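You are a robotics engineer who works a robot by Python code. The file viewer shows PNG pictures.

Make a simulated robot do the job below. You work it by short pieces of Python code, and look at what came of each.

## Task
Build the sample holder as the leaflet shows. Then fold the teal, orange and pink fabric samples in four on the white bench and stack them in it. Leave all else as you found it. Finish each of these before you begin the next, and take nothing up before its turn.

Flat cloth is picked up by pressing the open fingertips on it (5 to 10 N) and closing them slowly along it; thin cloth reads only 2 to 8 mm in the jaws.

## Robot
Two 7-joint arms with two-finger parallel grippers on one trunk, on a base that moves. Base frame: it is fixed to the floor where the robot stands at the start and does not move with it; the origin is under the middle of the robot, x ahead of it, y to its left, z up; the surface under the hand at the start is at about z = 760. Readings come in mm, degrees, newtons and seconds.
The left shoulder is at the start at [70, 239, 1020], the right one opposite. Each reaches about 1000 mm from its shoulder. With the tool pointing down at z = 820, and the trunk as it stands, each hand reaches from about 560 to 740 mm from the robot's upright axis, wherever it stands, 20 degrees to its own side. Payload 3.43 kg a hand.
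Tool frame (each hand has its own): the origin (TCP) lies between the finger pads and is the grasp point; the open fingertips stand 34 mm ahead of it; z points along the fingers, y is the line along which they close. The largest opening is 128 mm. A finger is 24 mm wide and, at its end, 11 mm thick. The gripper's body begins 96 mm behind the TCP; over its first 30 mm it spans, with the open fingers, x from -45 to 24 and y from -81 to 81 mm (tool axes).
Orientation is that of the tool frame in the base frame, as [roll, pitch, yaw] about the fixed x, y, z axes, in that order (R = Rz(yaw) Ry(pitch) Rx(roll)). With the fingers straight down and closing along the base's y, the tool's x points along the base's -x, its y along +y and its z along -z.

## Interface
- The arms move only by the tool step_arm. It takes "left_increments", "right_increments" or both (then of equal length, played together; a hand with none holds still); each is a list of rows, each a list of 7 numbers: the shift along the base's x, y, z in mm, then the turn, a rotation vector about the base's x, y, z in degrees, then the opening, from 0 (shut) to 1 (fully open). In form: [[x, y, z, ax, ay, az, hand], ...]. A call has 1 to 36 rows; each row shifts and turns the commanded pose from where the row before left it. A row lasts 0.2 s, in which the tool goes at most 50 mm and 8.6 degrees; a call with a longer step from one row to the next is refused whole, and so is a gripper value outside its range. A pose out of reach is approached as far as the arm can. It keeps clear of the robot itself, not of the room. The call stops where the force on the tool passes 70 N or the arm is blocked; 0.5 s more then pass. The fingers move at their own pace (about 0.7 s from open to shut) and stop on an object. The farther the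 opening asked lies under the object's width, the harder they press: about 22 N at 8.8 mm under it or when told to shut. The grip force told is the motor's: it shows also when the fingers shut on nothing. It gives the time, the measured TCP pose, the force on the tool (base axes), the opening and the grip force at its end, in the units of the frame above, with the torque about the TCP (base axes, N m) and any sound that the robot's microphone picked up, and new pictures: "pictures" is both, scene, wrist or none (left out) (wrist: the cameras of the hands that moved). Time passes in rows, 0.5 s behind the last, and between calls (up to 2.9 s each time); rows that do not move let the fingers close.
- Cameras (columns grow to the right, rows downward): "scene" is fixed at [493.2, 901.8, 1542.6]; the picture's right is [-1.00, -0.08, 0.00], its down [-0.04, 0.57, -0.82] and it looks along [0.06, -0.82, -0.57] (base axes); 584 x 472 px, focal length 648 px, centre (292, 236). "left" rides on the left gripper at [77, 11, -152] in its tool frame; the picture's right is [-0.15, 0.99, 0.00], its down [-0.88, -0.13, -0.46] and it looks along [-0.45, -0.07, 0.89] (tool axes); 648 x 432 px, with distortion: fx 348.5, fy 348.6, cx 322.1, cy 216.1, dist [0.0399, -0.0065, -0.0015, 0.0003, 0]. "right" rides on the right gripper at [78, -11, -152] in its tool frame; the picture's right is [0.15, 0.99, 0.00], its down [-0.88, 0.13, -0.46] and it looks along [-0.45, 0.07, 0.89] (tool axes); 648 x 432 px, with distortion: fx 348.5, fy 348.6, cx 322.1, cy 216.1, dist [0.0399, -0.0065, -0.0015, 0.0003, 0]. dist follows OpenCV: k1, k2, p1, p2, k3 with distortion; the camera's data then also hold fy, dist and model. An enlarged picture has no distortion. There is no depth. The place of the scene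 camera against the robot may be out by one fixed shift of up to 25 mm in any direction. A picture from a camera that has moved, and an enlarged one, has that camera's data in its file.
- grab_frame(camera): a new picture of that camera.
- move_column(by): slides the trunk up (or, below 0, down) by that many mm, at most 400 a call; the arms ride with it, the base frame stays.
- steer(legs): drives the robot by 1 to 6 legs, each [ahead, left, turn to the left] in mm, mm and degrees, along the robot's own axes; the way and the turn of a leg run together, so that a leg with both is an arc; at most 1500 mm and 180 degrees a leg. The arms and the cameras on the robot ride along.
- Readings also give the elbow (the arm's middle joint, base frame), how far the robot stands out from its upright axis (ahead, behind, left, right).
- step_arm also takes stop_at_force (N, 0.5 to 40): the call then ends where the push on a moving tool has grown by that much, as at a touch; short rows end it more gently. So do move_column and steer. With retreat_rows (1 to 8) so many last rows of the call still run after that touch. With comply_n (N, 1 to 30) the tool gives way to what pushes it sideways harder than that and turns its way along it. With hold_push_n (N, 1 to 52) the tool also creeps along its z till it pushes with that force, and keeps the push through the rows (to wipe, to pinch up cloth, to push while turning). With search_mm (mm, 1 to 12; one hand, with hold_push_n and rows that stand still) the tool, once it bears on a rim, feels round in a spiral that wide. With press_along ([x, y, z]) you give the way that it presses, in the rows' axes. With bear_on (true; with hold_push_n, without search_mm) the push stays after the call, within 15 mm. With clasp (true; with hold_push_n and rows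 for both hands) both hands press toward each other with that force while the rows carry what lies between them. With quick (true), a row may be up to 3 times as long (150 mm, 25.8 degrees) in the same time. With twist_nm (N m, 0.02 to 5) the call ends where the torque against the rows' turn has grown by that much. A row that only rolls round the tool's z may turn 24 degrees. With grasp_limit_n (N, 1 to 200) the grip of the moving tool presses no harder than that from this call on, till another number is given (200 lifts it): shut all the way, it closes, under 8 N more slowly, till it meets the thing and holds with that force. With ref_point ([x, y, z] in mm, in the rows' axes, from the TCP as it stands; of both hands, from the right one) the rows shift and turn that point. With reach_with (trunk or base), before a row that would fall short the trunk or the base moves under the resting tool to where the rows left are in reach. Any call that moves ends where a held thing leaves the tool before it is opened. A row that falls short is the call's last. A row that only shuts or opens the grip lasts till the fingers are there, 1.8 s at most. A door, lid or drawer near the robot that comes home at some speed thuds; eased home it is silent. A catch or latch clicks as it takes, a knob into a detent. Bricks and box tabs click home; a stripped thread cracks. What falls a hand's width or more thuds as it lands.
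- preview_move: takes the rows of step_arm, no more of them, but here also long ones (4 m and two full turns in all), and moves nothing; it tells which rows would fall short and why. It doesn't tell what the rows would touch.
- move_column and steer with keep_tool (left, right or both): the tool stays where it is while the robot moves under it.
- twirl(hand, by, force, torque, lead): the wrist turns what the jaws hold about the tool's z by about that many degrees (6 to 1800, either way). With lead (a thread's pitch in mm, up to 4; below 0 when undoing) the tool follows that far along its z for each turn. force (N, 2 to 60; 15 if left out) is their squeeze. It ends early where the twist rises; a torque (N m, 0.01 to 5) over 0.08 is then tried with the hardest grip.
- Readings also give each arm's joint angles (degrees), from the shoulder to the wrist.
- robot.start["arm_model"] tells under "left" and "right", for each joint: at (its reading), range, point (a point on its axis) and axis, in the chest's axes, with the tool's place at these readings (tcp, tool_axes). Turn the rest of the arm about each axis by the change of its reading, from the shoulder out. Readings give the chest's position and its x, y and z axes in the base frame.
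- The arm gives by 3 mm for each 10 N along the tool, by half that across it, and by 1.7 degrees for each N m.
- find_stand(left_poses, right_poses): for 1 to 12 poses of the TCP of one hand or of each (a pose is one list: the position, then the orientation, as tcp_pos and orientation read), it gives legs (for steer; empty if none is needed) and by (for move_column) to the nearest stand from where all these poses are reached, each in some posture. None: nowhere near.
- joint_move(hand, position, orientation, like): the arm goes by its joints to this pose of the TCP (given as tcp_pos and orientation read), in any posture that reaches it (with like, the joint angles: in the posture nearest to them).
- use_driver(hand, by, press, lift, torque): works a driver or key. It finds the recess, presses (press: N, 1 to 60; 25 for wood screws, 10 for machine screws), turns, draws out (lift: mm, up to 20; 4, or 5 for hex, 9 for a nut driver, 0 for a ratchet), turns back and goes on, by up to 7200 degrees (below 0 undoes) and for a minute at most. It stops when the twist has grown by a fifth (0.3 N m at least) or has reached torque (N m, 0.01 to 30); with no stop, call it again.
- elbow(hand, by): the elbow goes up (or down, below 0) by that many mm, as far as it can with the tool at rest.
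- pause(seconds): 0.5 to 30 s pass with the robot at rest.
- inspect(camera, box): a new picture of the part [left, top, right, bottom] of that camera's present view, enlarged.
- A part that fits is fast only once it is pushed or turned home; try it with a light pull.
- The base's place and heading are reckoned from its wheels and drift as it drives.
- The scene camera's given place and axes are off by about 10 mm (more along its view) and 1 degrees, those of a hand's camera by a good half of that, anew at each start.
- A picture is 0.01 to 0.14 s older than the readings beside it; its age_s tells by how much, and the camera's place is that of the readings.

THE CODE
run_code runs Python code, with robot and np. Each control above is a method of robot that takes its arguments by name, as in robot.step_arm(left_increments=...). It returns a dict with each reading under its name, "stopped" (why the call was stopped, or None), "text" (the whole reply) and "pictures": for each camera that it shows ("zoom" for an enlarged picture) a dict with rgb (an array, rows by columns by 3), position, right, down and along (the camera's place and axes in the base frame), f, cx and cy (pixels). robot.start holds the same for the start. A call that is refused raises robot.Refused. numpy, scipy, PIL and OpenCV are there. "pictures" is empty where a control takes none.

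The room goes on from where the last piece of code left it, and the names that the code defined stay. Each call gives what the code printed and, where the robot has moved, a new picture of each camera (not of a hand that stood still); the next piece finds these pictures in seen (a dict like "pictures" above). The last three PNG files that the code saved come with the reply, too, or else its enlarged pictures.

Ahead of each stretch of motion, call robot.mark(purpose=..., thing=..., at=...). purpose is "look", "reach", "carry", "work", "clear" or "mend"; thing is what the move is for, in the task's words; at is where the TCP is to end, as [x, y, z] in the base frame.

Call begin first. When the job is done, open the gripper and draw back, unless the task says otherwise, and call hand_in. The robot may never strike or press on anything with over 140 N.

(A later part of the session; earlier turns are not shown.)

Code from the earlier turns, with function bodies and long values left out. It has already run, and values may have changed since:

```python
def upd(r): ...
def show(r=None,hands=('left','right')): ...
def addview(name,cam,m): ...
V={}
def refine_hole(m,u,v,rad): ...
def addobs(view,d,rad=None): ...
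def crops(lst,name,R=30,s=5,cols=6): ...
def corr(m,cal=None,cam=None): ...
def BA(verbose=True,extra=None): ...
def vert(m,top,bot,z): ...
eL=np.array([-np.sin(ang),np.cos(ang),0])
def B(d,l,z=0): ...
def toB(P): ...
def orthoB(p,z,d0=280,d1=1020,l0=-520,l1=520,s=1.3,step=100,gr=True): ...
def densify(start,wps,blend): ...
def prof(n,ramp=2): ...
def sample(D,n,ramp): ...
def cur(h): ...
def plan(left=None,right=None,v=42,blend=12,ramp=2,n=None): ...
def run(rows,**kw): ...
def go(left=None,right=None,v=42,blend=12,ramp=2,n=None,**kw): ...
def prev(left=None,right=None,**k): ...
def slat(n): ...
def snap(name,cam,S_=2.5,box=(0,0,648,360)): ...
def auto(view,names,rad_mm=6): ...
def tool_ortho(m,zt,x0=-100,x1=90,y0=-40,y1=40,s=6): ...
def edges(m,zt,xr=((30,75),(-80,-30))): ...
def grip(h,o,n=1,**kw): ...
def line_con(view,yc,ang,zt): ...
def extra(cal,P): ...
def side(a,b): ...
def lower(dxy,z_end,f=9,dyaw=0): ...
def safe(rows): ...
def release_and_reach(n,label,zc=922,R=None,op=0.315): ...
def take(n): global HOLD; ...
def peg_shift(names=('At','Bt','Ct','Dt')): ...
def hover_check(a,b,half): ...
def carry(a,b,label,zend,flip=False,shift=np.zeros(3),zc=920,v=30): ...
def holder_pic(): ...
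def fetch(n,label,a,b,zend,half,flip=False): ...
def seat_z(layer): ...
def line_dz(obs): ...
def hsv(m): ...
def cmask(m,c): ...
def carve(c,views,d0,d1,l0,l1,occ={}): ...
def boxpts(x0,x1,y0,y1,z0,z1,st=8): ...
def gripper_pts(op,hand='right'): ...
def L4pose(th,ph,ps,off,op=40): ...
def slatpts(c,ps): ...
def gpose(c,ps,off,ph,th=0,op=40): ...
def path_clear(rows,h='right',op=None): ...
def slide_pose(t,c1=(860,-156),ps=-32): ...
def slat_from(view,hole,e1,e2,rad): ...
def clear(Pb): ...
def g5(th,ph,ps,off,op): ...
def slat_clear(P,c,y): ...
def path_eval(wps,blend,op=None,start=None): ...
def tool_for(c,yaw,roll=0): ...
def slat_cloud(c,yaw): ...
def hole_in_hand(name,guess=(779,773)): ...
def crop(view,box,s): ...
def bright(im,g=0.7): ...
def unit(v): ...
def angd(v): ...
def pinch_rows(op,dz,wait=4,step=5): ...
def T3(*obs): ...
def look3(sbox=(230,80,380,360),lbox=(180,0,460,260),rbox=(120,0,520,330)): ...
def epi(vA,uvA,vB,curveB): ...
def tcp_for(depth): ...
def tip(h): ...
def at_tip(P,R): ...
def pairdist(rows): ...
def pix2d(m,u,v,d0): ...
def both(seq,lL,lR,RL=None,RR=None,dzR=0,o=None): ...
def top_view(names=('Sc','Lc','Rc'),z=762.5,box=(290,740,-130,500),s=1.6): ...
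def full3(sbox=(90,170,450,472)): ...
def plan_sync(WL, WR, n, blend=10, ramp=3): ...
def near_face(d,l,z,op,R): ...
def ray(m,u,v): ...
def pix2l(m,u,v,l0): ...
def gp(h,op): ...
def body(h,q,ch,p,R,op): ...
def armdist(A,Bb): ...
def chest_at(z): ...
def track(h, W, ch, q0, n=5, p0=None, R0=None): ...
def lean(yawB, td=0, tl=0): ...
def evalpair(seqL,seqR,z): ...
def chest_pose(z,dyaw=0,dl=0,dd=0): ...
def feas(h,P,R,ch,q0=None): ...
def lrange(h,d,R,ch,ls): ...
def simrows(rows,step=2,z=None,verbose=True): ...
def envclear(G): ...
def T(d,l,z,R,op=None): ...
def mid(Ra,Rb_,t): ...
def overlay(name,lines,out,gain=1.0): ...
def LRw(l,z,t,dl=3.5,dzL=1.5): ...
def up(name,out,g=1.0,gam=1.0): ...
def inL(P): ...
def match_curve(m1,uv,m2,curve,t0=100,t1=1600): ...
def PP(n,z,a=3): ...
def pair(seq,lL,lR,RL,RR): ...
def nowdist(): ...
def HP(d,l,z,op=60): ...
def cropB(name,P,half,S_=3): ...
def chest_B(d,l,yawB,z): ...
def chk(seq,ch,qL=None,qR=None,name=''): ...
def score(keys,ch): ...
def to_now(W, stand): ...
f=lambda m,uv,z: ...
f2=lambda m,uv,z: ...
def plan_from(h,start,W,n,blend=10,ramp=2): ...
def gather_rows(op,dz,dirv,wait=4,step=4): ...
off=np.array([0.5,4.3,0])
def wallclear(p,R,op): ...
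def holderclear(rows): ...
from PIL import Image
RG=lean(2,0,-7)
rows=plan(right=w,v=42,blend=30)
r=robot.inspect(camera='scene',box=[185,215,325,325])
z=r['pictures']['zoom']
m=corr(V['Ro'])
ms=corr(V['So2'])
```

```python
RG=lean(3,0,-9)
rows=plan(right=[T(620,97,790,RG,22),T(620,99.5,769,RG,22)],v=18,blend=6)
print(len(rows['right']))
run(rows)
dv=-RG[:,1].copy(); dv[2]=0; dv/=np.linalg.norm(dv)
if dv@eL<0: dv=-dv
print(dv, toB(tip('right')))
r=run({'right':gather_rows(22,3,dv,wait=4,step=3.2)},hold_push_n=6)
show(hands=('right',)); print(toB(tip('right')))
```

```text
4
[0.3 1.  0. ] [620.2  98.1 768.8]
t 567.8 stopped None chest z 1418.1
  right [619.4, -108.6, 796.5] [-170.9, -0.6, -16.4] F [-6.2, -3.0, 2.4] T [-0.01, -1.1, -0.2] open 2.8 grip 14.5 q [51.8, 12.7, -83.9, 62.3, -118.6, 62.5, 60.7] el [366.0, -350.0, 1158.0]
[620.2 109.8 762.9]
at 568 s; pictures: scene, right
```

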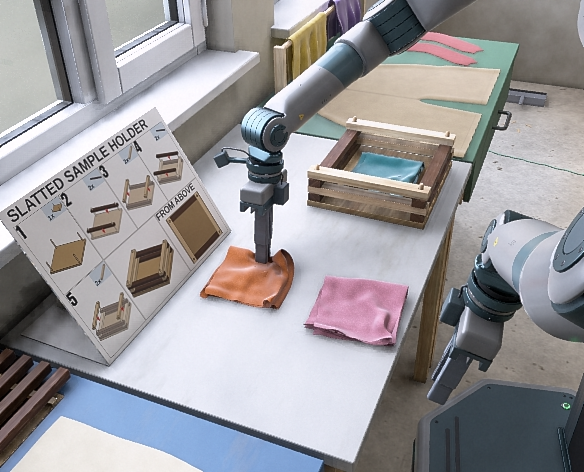

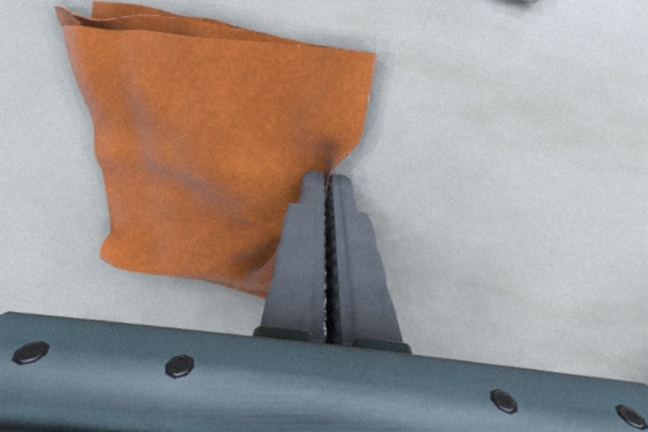

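```python
snap('Ro3','right',3,(0,0,420,340)); Image.fromarray(V['Ro3']['rgb']).save('a.png')
r=robot.inspect(camera='scene',box=[185,215,325,325]); z=r['pictures']['zoom']
addview('So3','scene',z); up('So3','b.png')
```

```text
at 568 s; pictures: a.png, b.png
```

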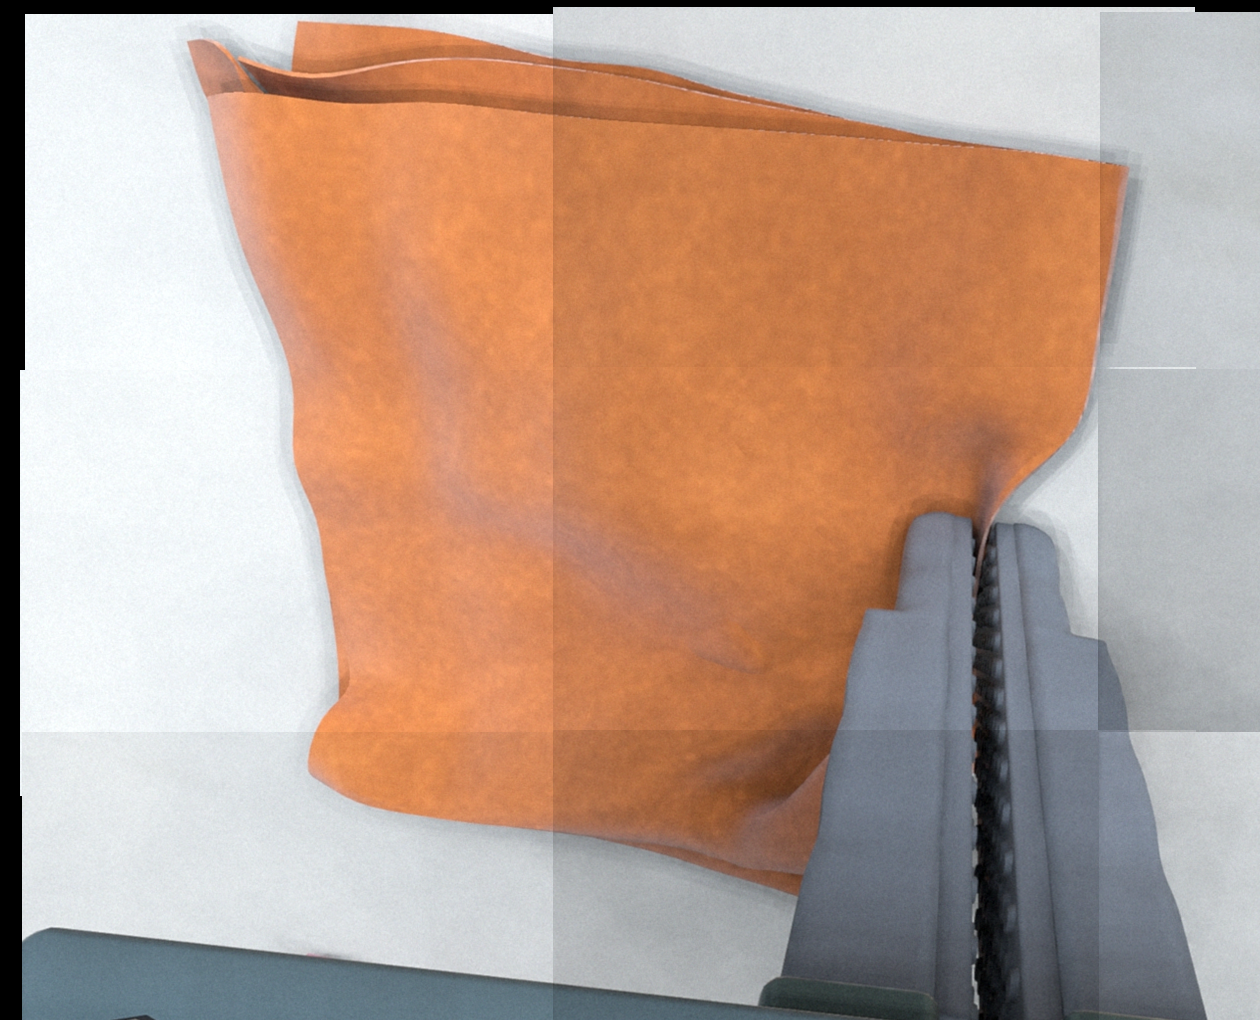

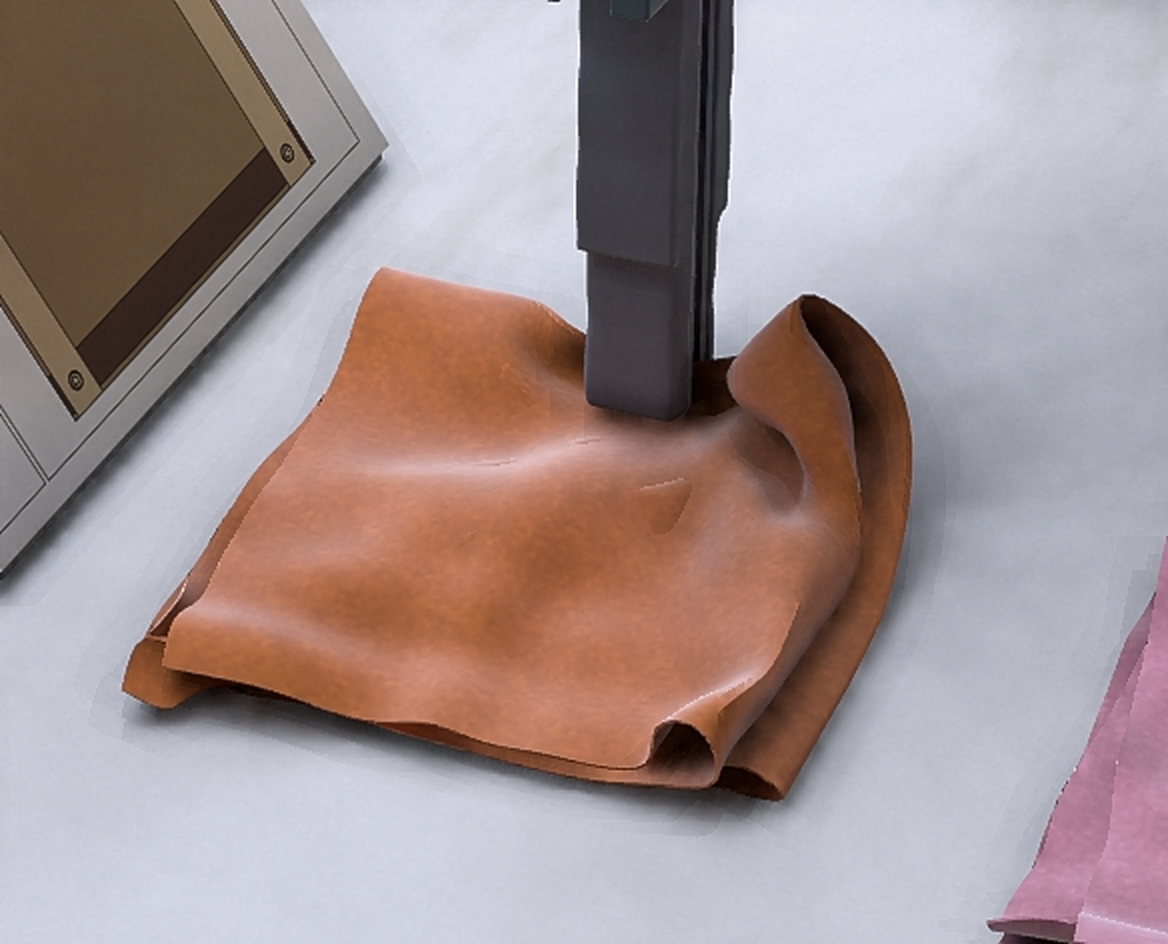

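```python
robot.mark(purpose='carry',thing='orange fabric sample',at=at_tip(B(483,-340,800),lean(0,0,15)).tolist())
rows=plan(right=[T(620,106,785,lean(3,0,-10),0),T(620,90,832,lean(2,0,-12),0)],v=16,blend=10)
print(len(rows['right'])); run(rows); show(hands=('right',)); print(toB(tip('right')))
```

```text
7
t 569.6 stopped None chest z 1418.1
  right [611.4, -128.1, 862.9] [-168.0, -0.2, -17.4] F [-6.0, -0.6, -3.3] T [0.14, -1.05, -0.28] open 2.4 grip 13.5 q [54.3, 20.5, -81.5, 76.8, -116.9, 67.0, 65.8] el [361.0, -407.0, 1182.0]
[618.9  90.4 829.6]
at 570 s; pictures: scene, right
```

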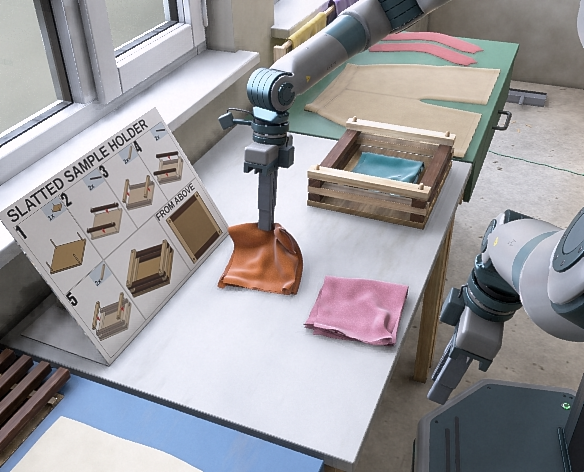

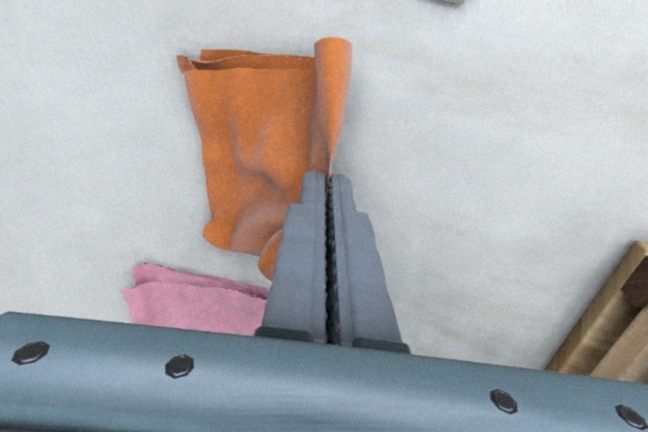

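```python
snap('Ro4','right',3,(60,40,460,340)); Image.fromarray(V['Ro4']['rgb']).save('a.png')
r=robot.inspect(camera='scene',box=[190,205,330,315]); z=r['pictures']['zoom']
addview('So4','scene',z); up('So4','b.png')
```

```text
at 570 s; pictures: a.png, b.png
```

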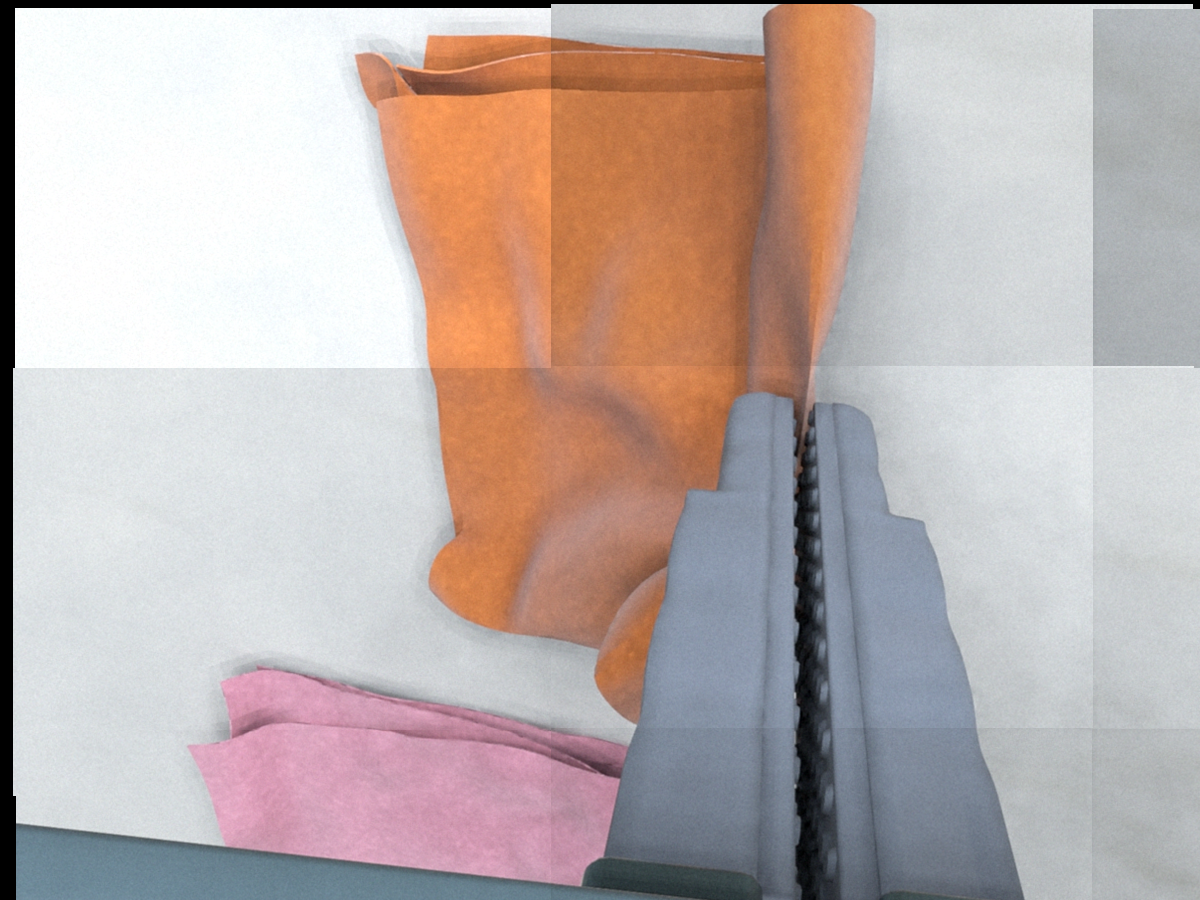

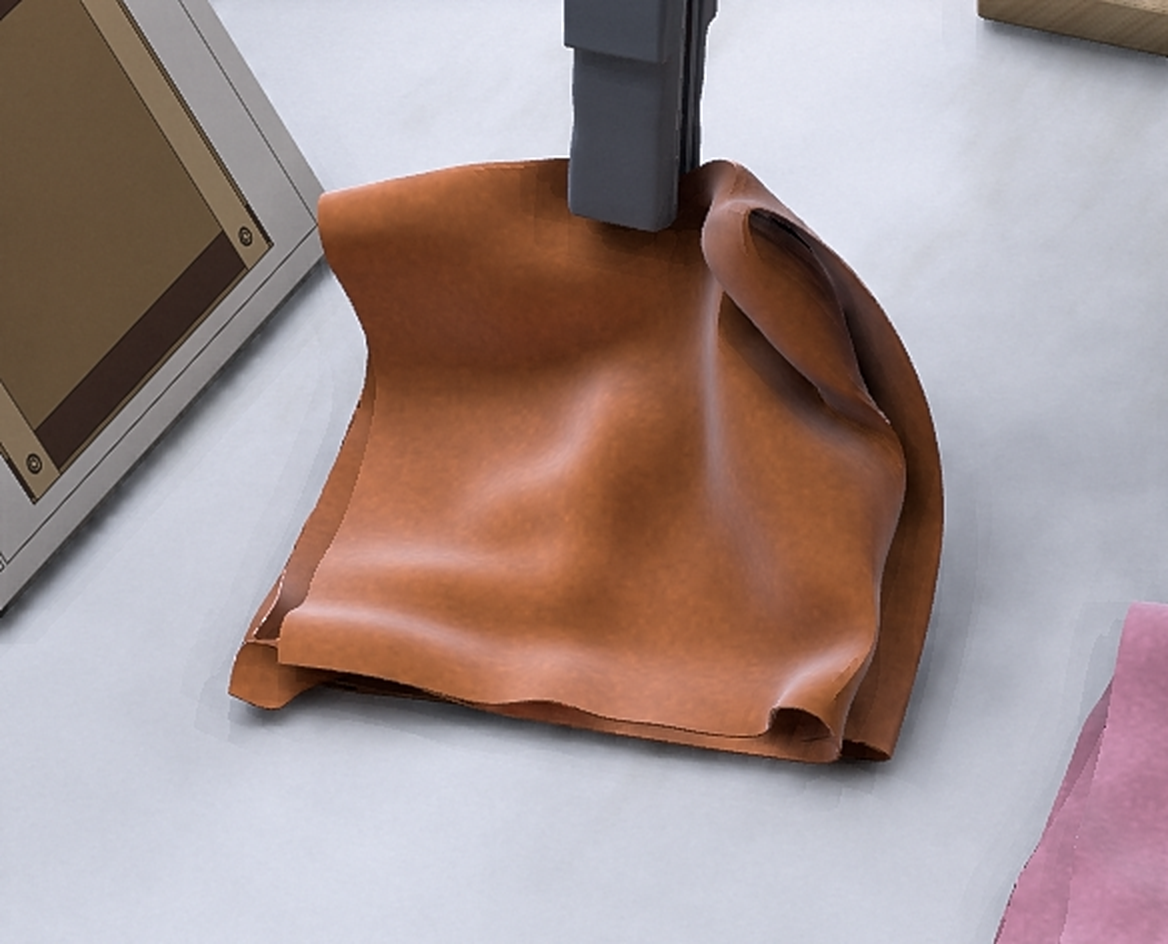

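```python
rows=plan(right=[T(608,55,885,lean(1,0,-11),0),T(545,-10,935,lean(0,0,-8),0),T(482,-58,940,lean(0,0,-6),0)],v=24,blend=30,ramp=3)
print(len(rows['right']),holderclear(rows),safe(rows)); run(rows); show(hands=('right',)); print(toB(tip('right')))
```

```text
14 [144. 146. 149. 151. 144. 134. 126. 119. 112. 106. 100.  96.  94.  93.] True
t 573.2 stopped None chest z 1417.8
  right [434.2, -219.5, 973.9] [-174.0, 0.0, -19.5] F [-5.5, -0.1, -2.6] T [-0.02, -0.97, -0.15] open 2.4 grip 13.2 q [55.0, 43.4, -81.9, 122.1, -120.1, 83.3, 89.4] el [280.0, -549.0, 1230.0]
[482.6 -58.4 940.1]
at 573 s; pictures: scene, right
```

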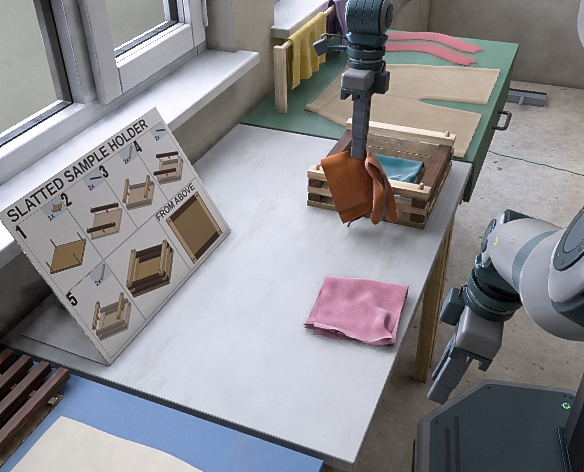

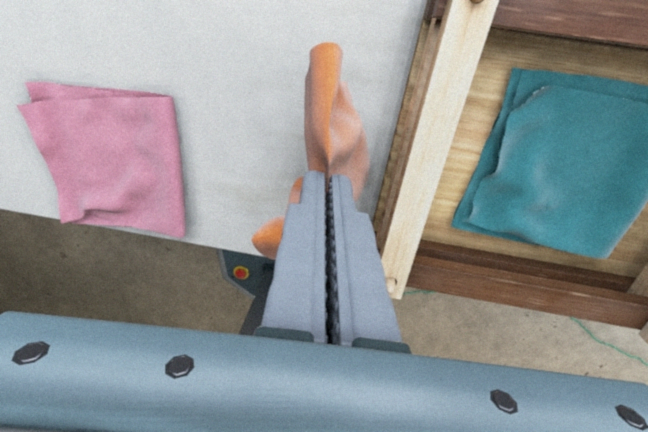

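```python
snap('Ro5','right',3,(160,20,560,340)); Image.fromarray(V['Ro5']['rgb']).save('a.png')
r=robot.inspect(camera='scene',box=[295,125,445,250]); z=r['pictures']['zoom']
addview('So5','scene',z); up('So5','b.png')
r=robot.grab_frame(camera='left'); addview('Lo5','left',r['pictures']['left']); up('Lo5','c.png')
```

```text
at 574 s; pictures: a.png, b.png, c.png
```

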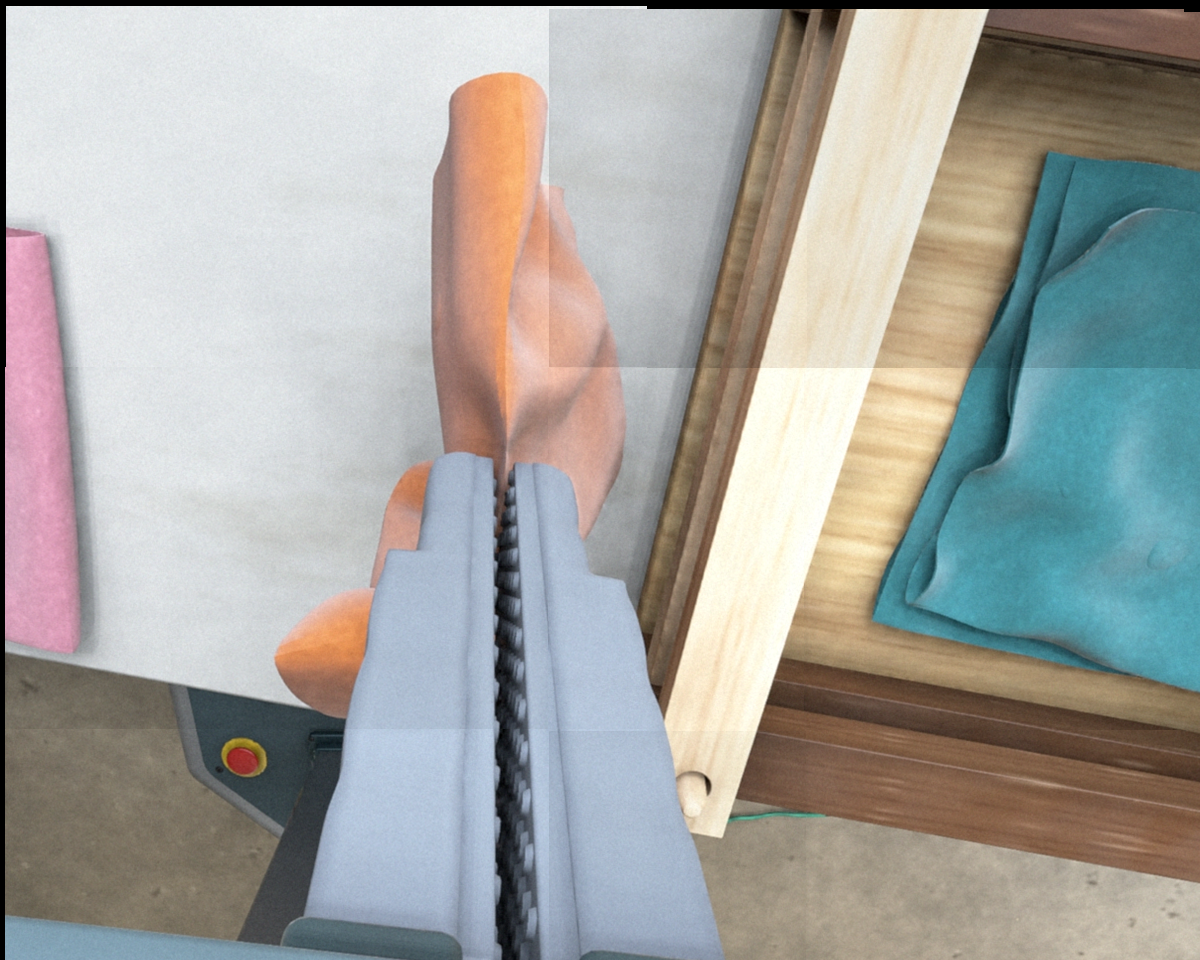

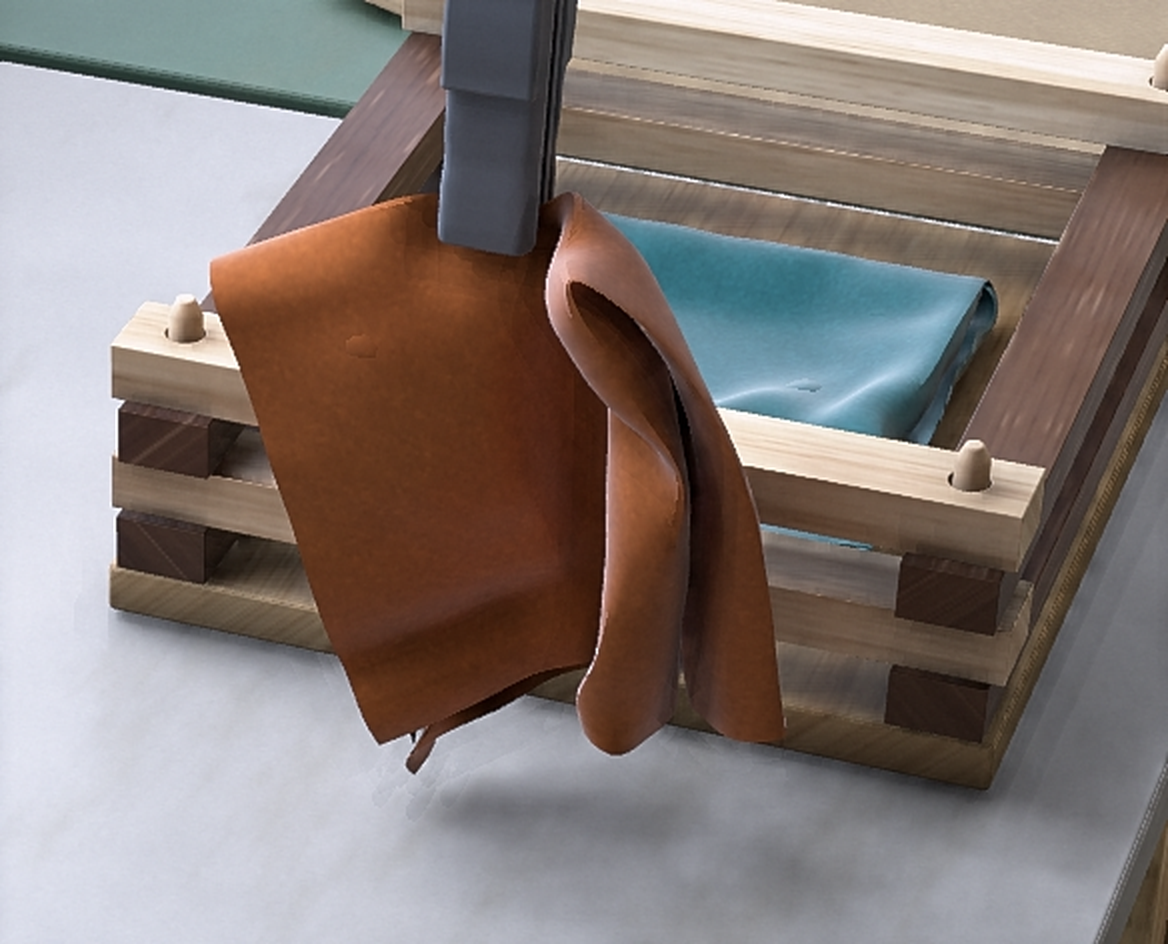

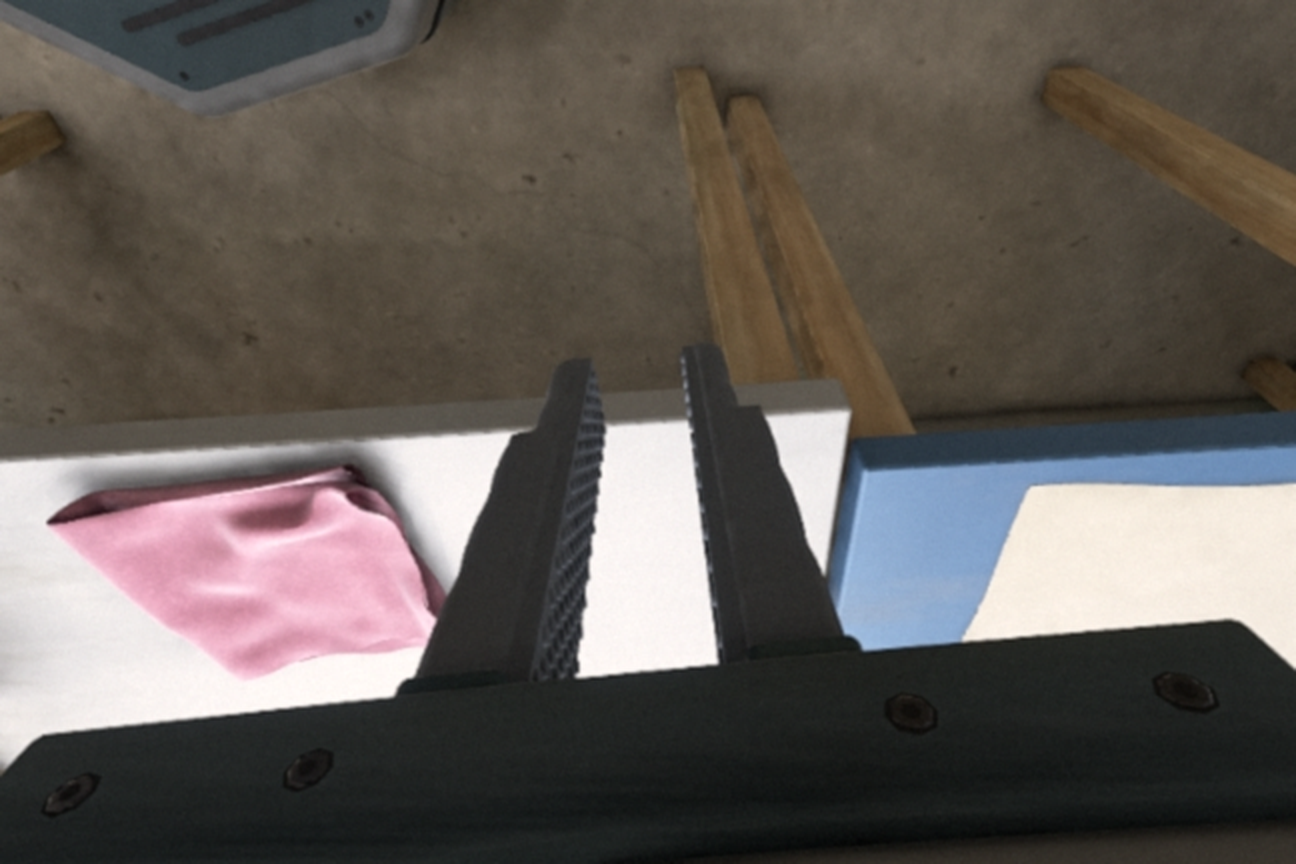

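```python
print('near corner'); T3(('Ro5',276,660),('So5',570/2,283/2))
print('far corner'); T3(('Ro5',500,73),('So5',212/2,262/2))
ms=corr(V['So5'])
for nm,uv in [('farbot',(380,742)),('innerbot',(415,772)),('nearbot up',(620,755)),('nearbot low',(783,740)),('valley',(590,665))]:
    print(nm,[np.round(f2(ms,uv,z)+off) for z in (780,795,810)])
snap('Rp5','right',4,(5,65,205,250)); Image.fromarray(V['Rp5']['rgb']).save('a.png')
r=robot.inspect(camera='scene',box=[295,265,415,355]); addview('Sp5','scene',r['pictures']['zoom']); up('Sp5','b.png')
```

```text
near corner
[449.4 -20.7 951.6] err [0.5 0.5]
far corner
[555.4 -45.6 923.9] err [0.2 0.2]
farbot [array([506., -46., 780.]), array([499., -25., 795.]), array([492.,  -4., 810.])]
innerbot [array([492., -35., 780.]), array([486., -14., 795.]), array([479.,   6., 810.])]
nearbot up [array([442., -64., 780.]), array([436., -43., 795.]), array([431., -21., 810.])]
nearbot low [array([402., -88., 780.]), array([397., -66., 795.]), array([392., -44., 810.])]
valley [array([ 464., -104.,  780.]), array([458., -82., 795.]), array([451., -60., 810.])]
at 574 s; pictures: a.png, b.png
```

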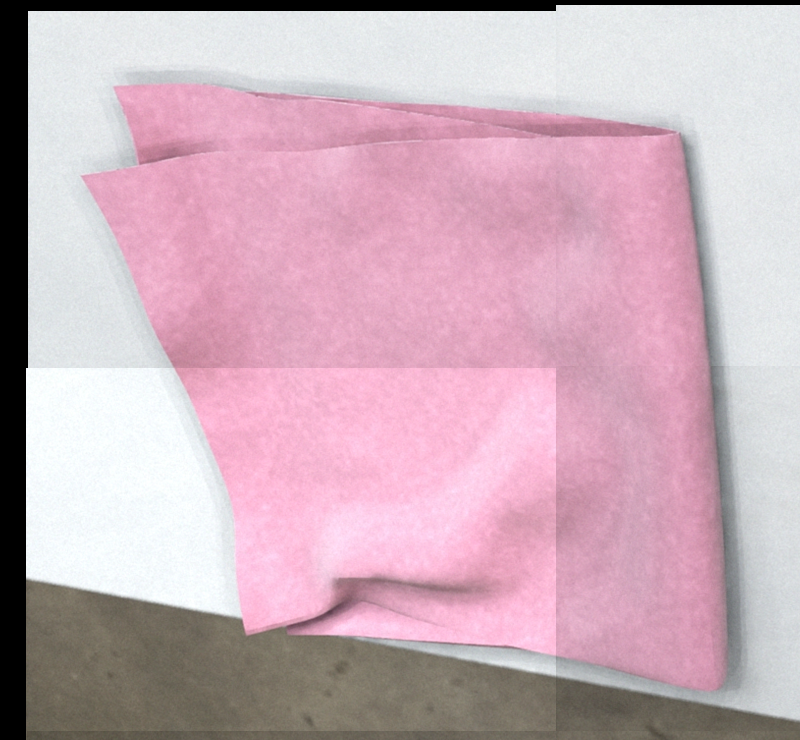

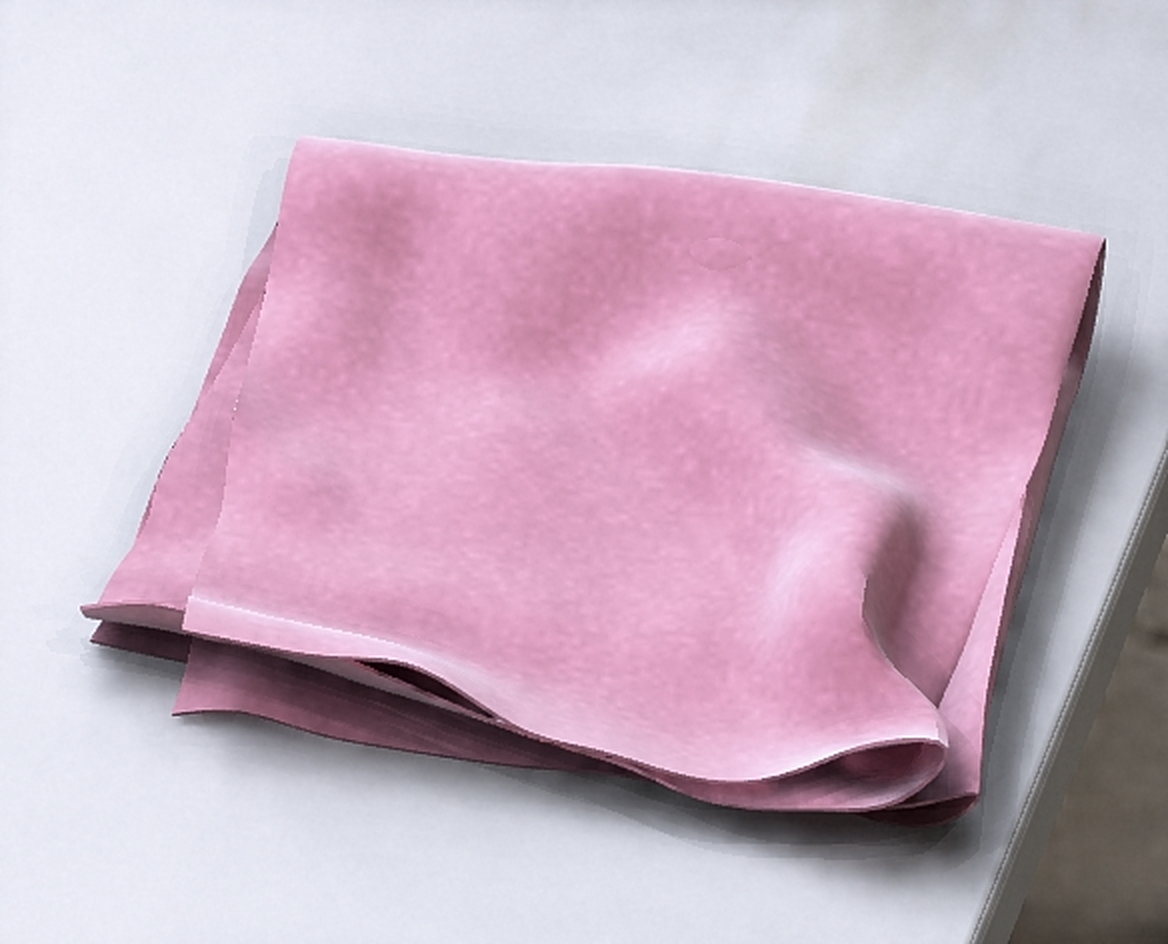

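```python
rows=plan(right=[T(481,-85,910,lean(8,0,-10),0),T(480,-130,884,lean(12,0,-20),0),T(480,-185,868,lean(8,0,-28),0),T(480,-215,858,lean(4,0,-30),0)],v=16,blend=20,ramp=2)
print(len(rows['right']),holderclear(rows),safe(rows))
```

```text
15 [89. 81. 69. 58. 49. 41. 33. 27. 26. 28. 30. 34. 44. 52. 56.] True
at 574 s; pictures: scene
```

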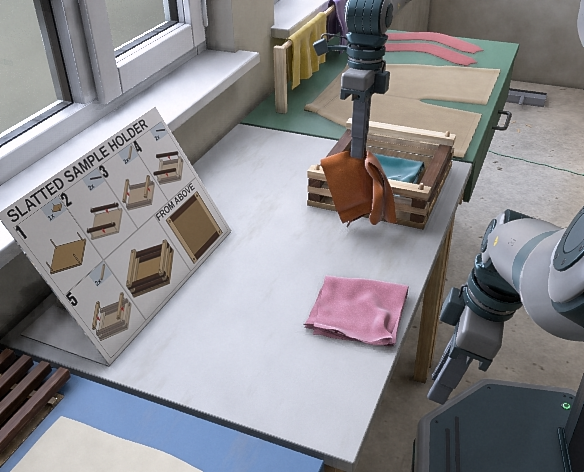

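```python
run(rows); show(hands=('right',)); print(toB(tip('right')))
```

```text
t 577.9 stopped None chest z 1417.1
  right [374.4, -378.1, 887.1] [-150.0, -1.9, -16.7] F [-4.4, -1.3, -3.0] T [0.36, -0.77, -0.39] open 2.3 grip 13.5 q [38.7, 70.3, -82.7, 109.8, -97.6, 34.4, 38.7] el [103.0, -649.0, 1284.0]
[ 479.3 -214.4  857.7]
at 578 s; pictures: scene, right
```

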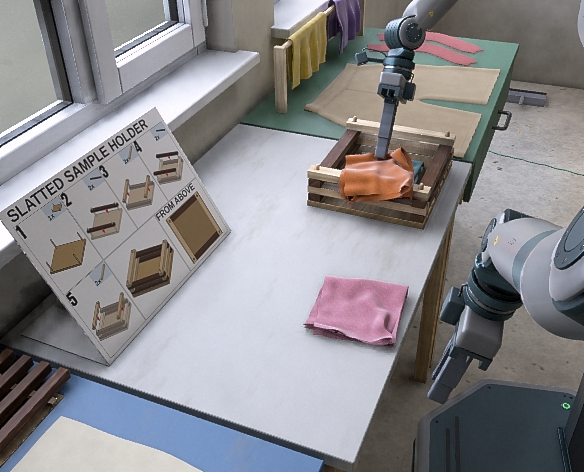

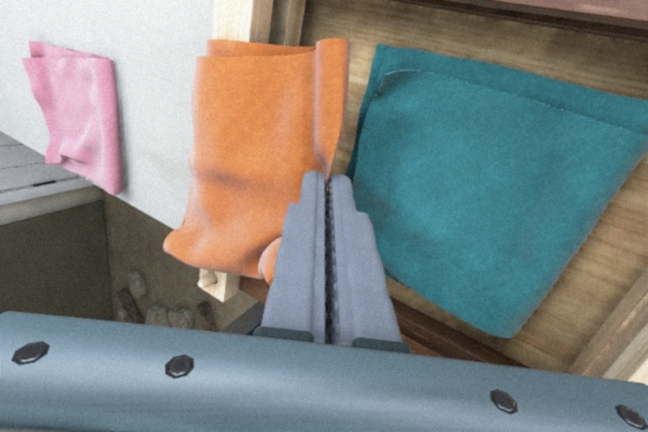

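```python
snap('Ro6','right',3,(60,20,460,340)); Image.fromarray(V['Ro6']['rgb']).save('a.png')
r=robot.inspect(camera='scene',box=[305,120,455,235]); z=r['pictures']['zoom']
addview('So6','scene',z); up('So6','b.png')
```

```text
at 578 s; pictures: a.png, b.png
```

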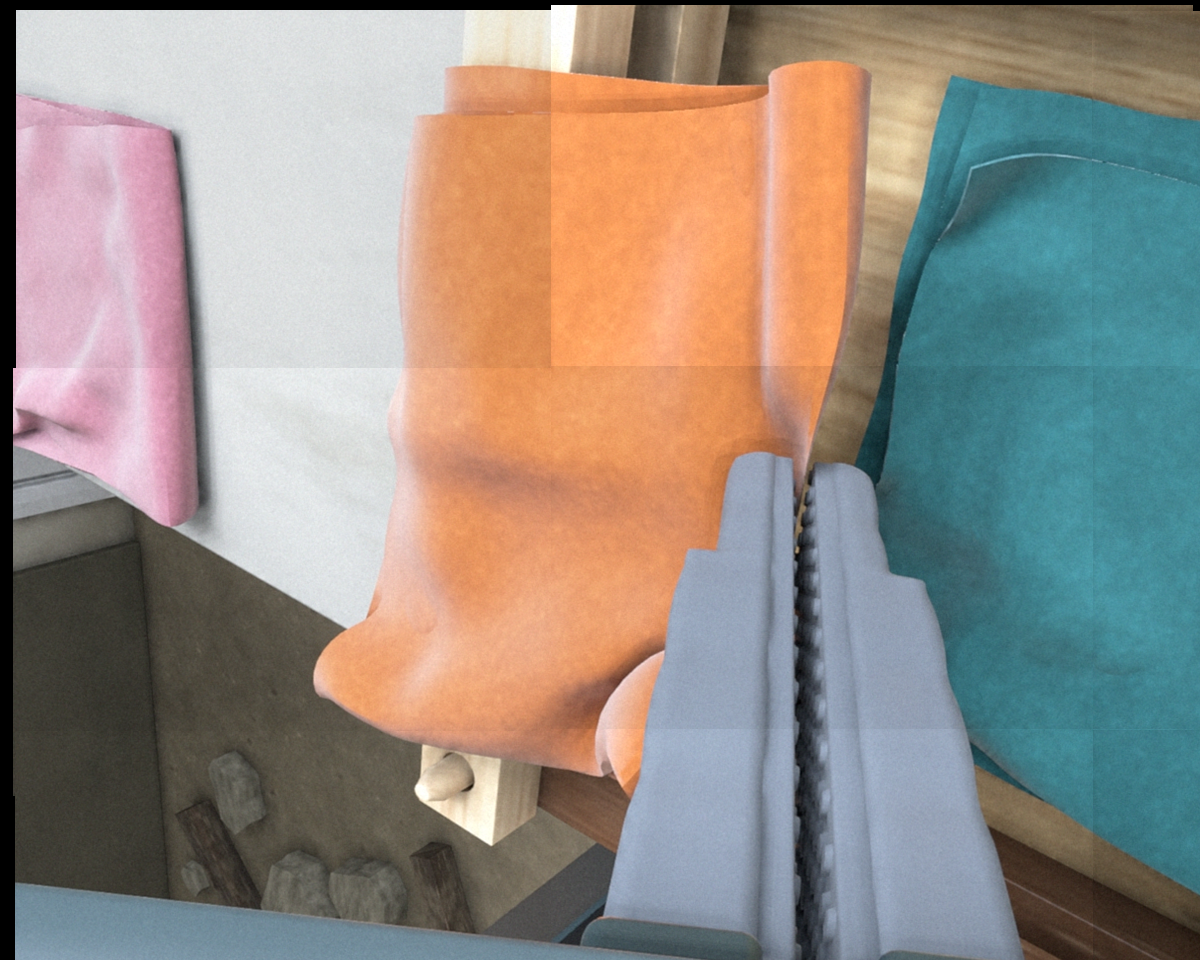

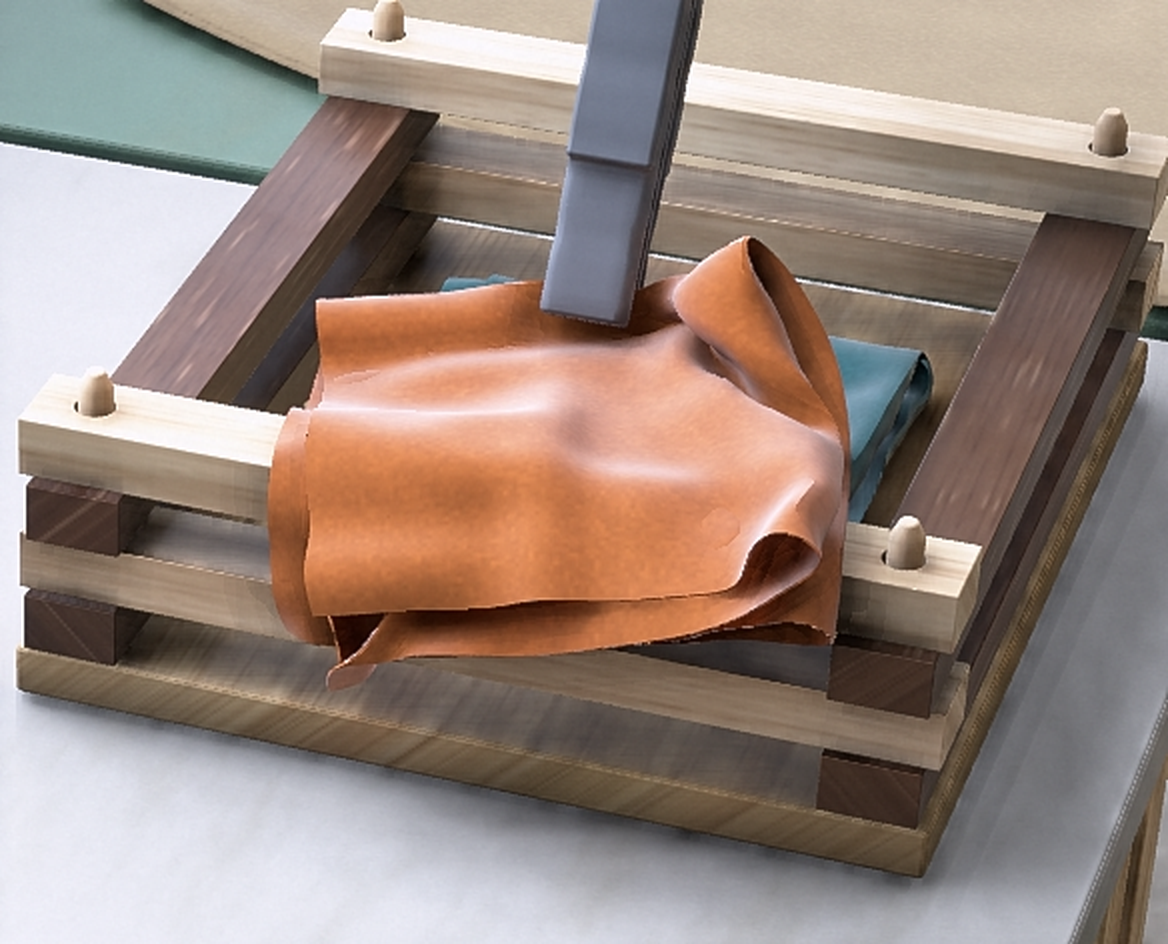

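```python
rows=plan(right=[T(483,-250,843,lean(2,0,-28),0),T(485,-285,826,lean(0,0,-22),0),T(485,-316,810,lean(-1,0,-14),0),T(485,-332,802,lean(-1,0,-9),0)],v=16,blend=15,ramp=2)
hc=holderclear(rows); print(len(rows['right']),hc)
if hc.min()>=10 and 'every row' in robot.preview_move(right_increments=rows['right'].tolist())['text']:
    run(rows); show(hands=('right',)); print(toB(tip('right')))
```

```text
12 [60. 68. 78. 74. 61. 49. 39. 30. 22. 15. 11.  8.]
at 578 s; pictures: none, as the robot has not moved
```

```python
snap('Ro7','right',3,(40,0,460,340)); Image.fromarray(V['Ro7']['rgb']).save('a.png')
r=robot.inspect(camera='scene',box=[325,120,455,215]); z=r['pictures']['zoom']
addview('So7','scene',z); up('So7','b.png')
```

```text
at 578 s; pictures: a.png, b.png
```

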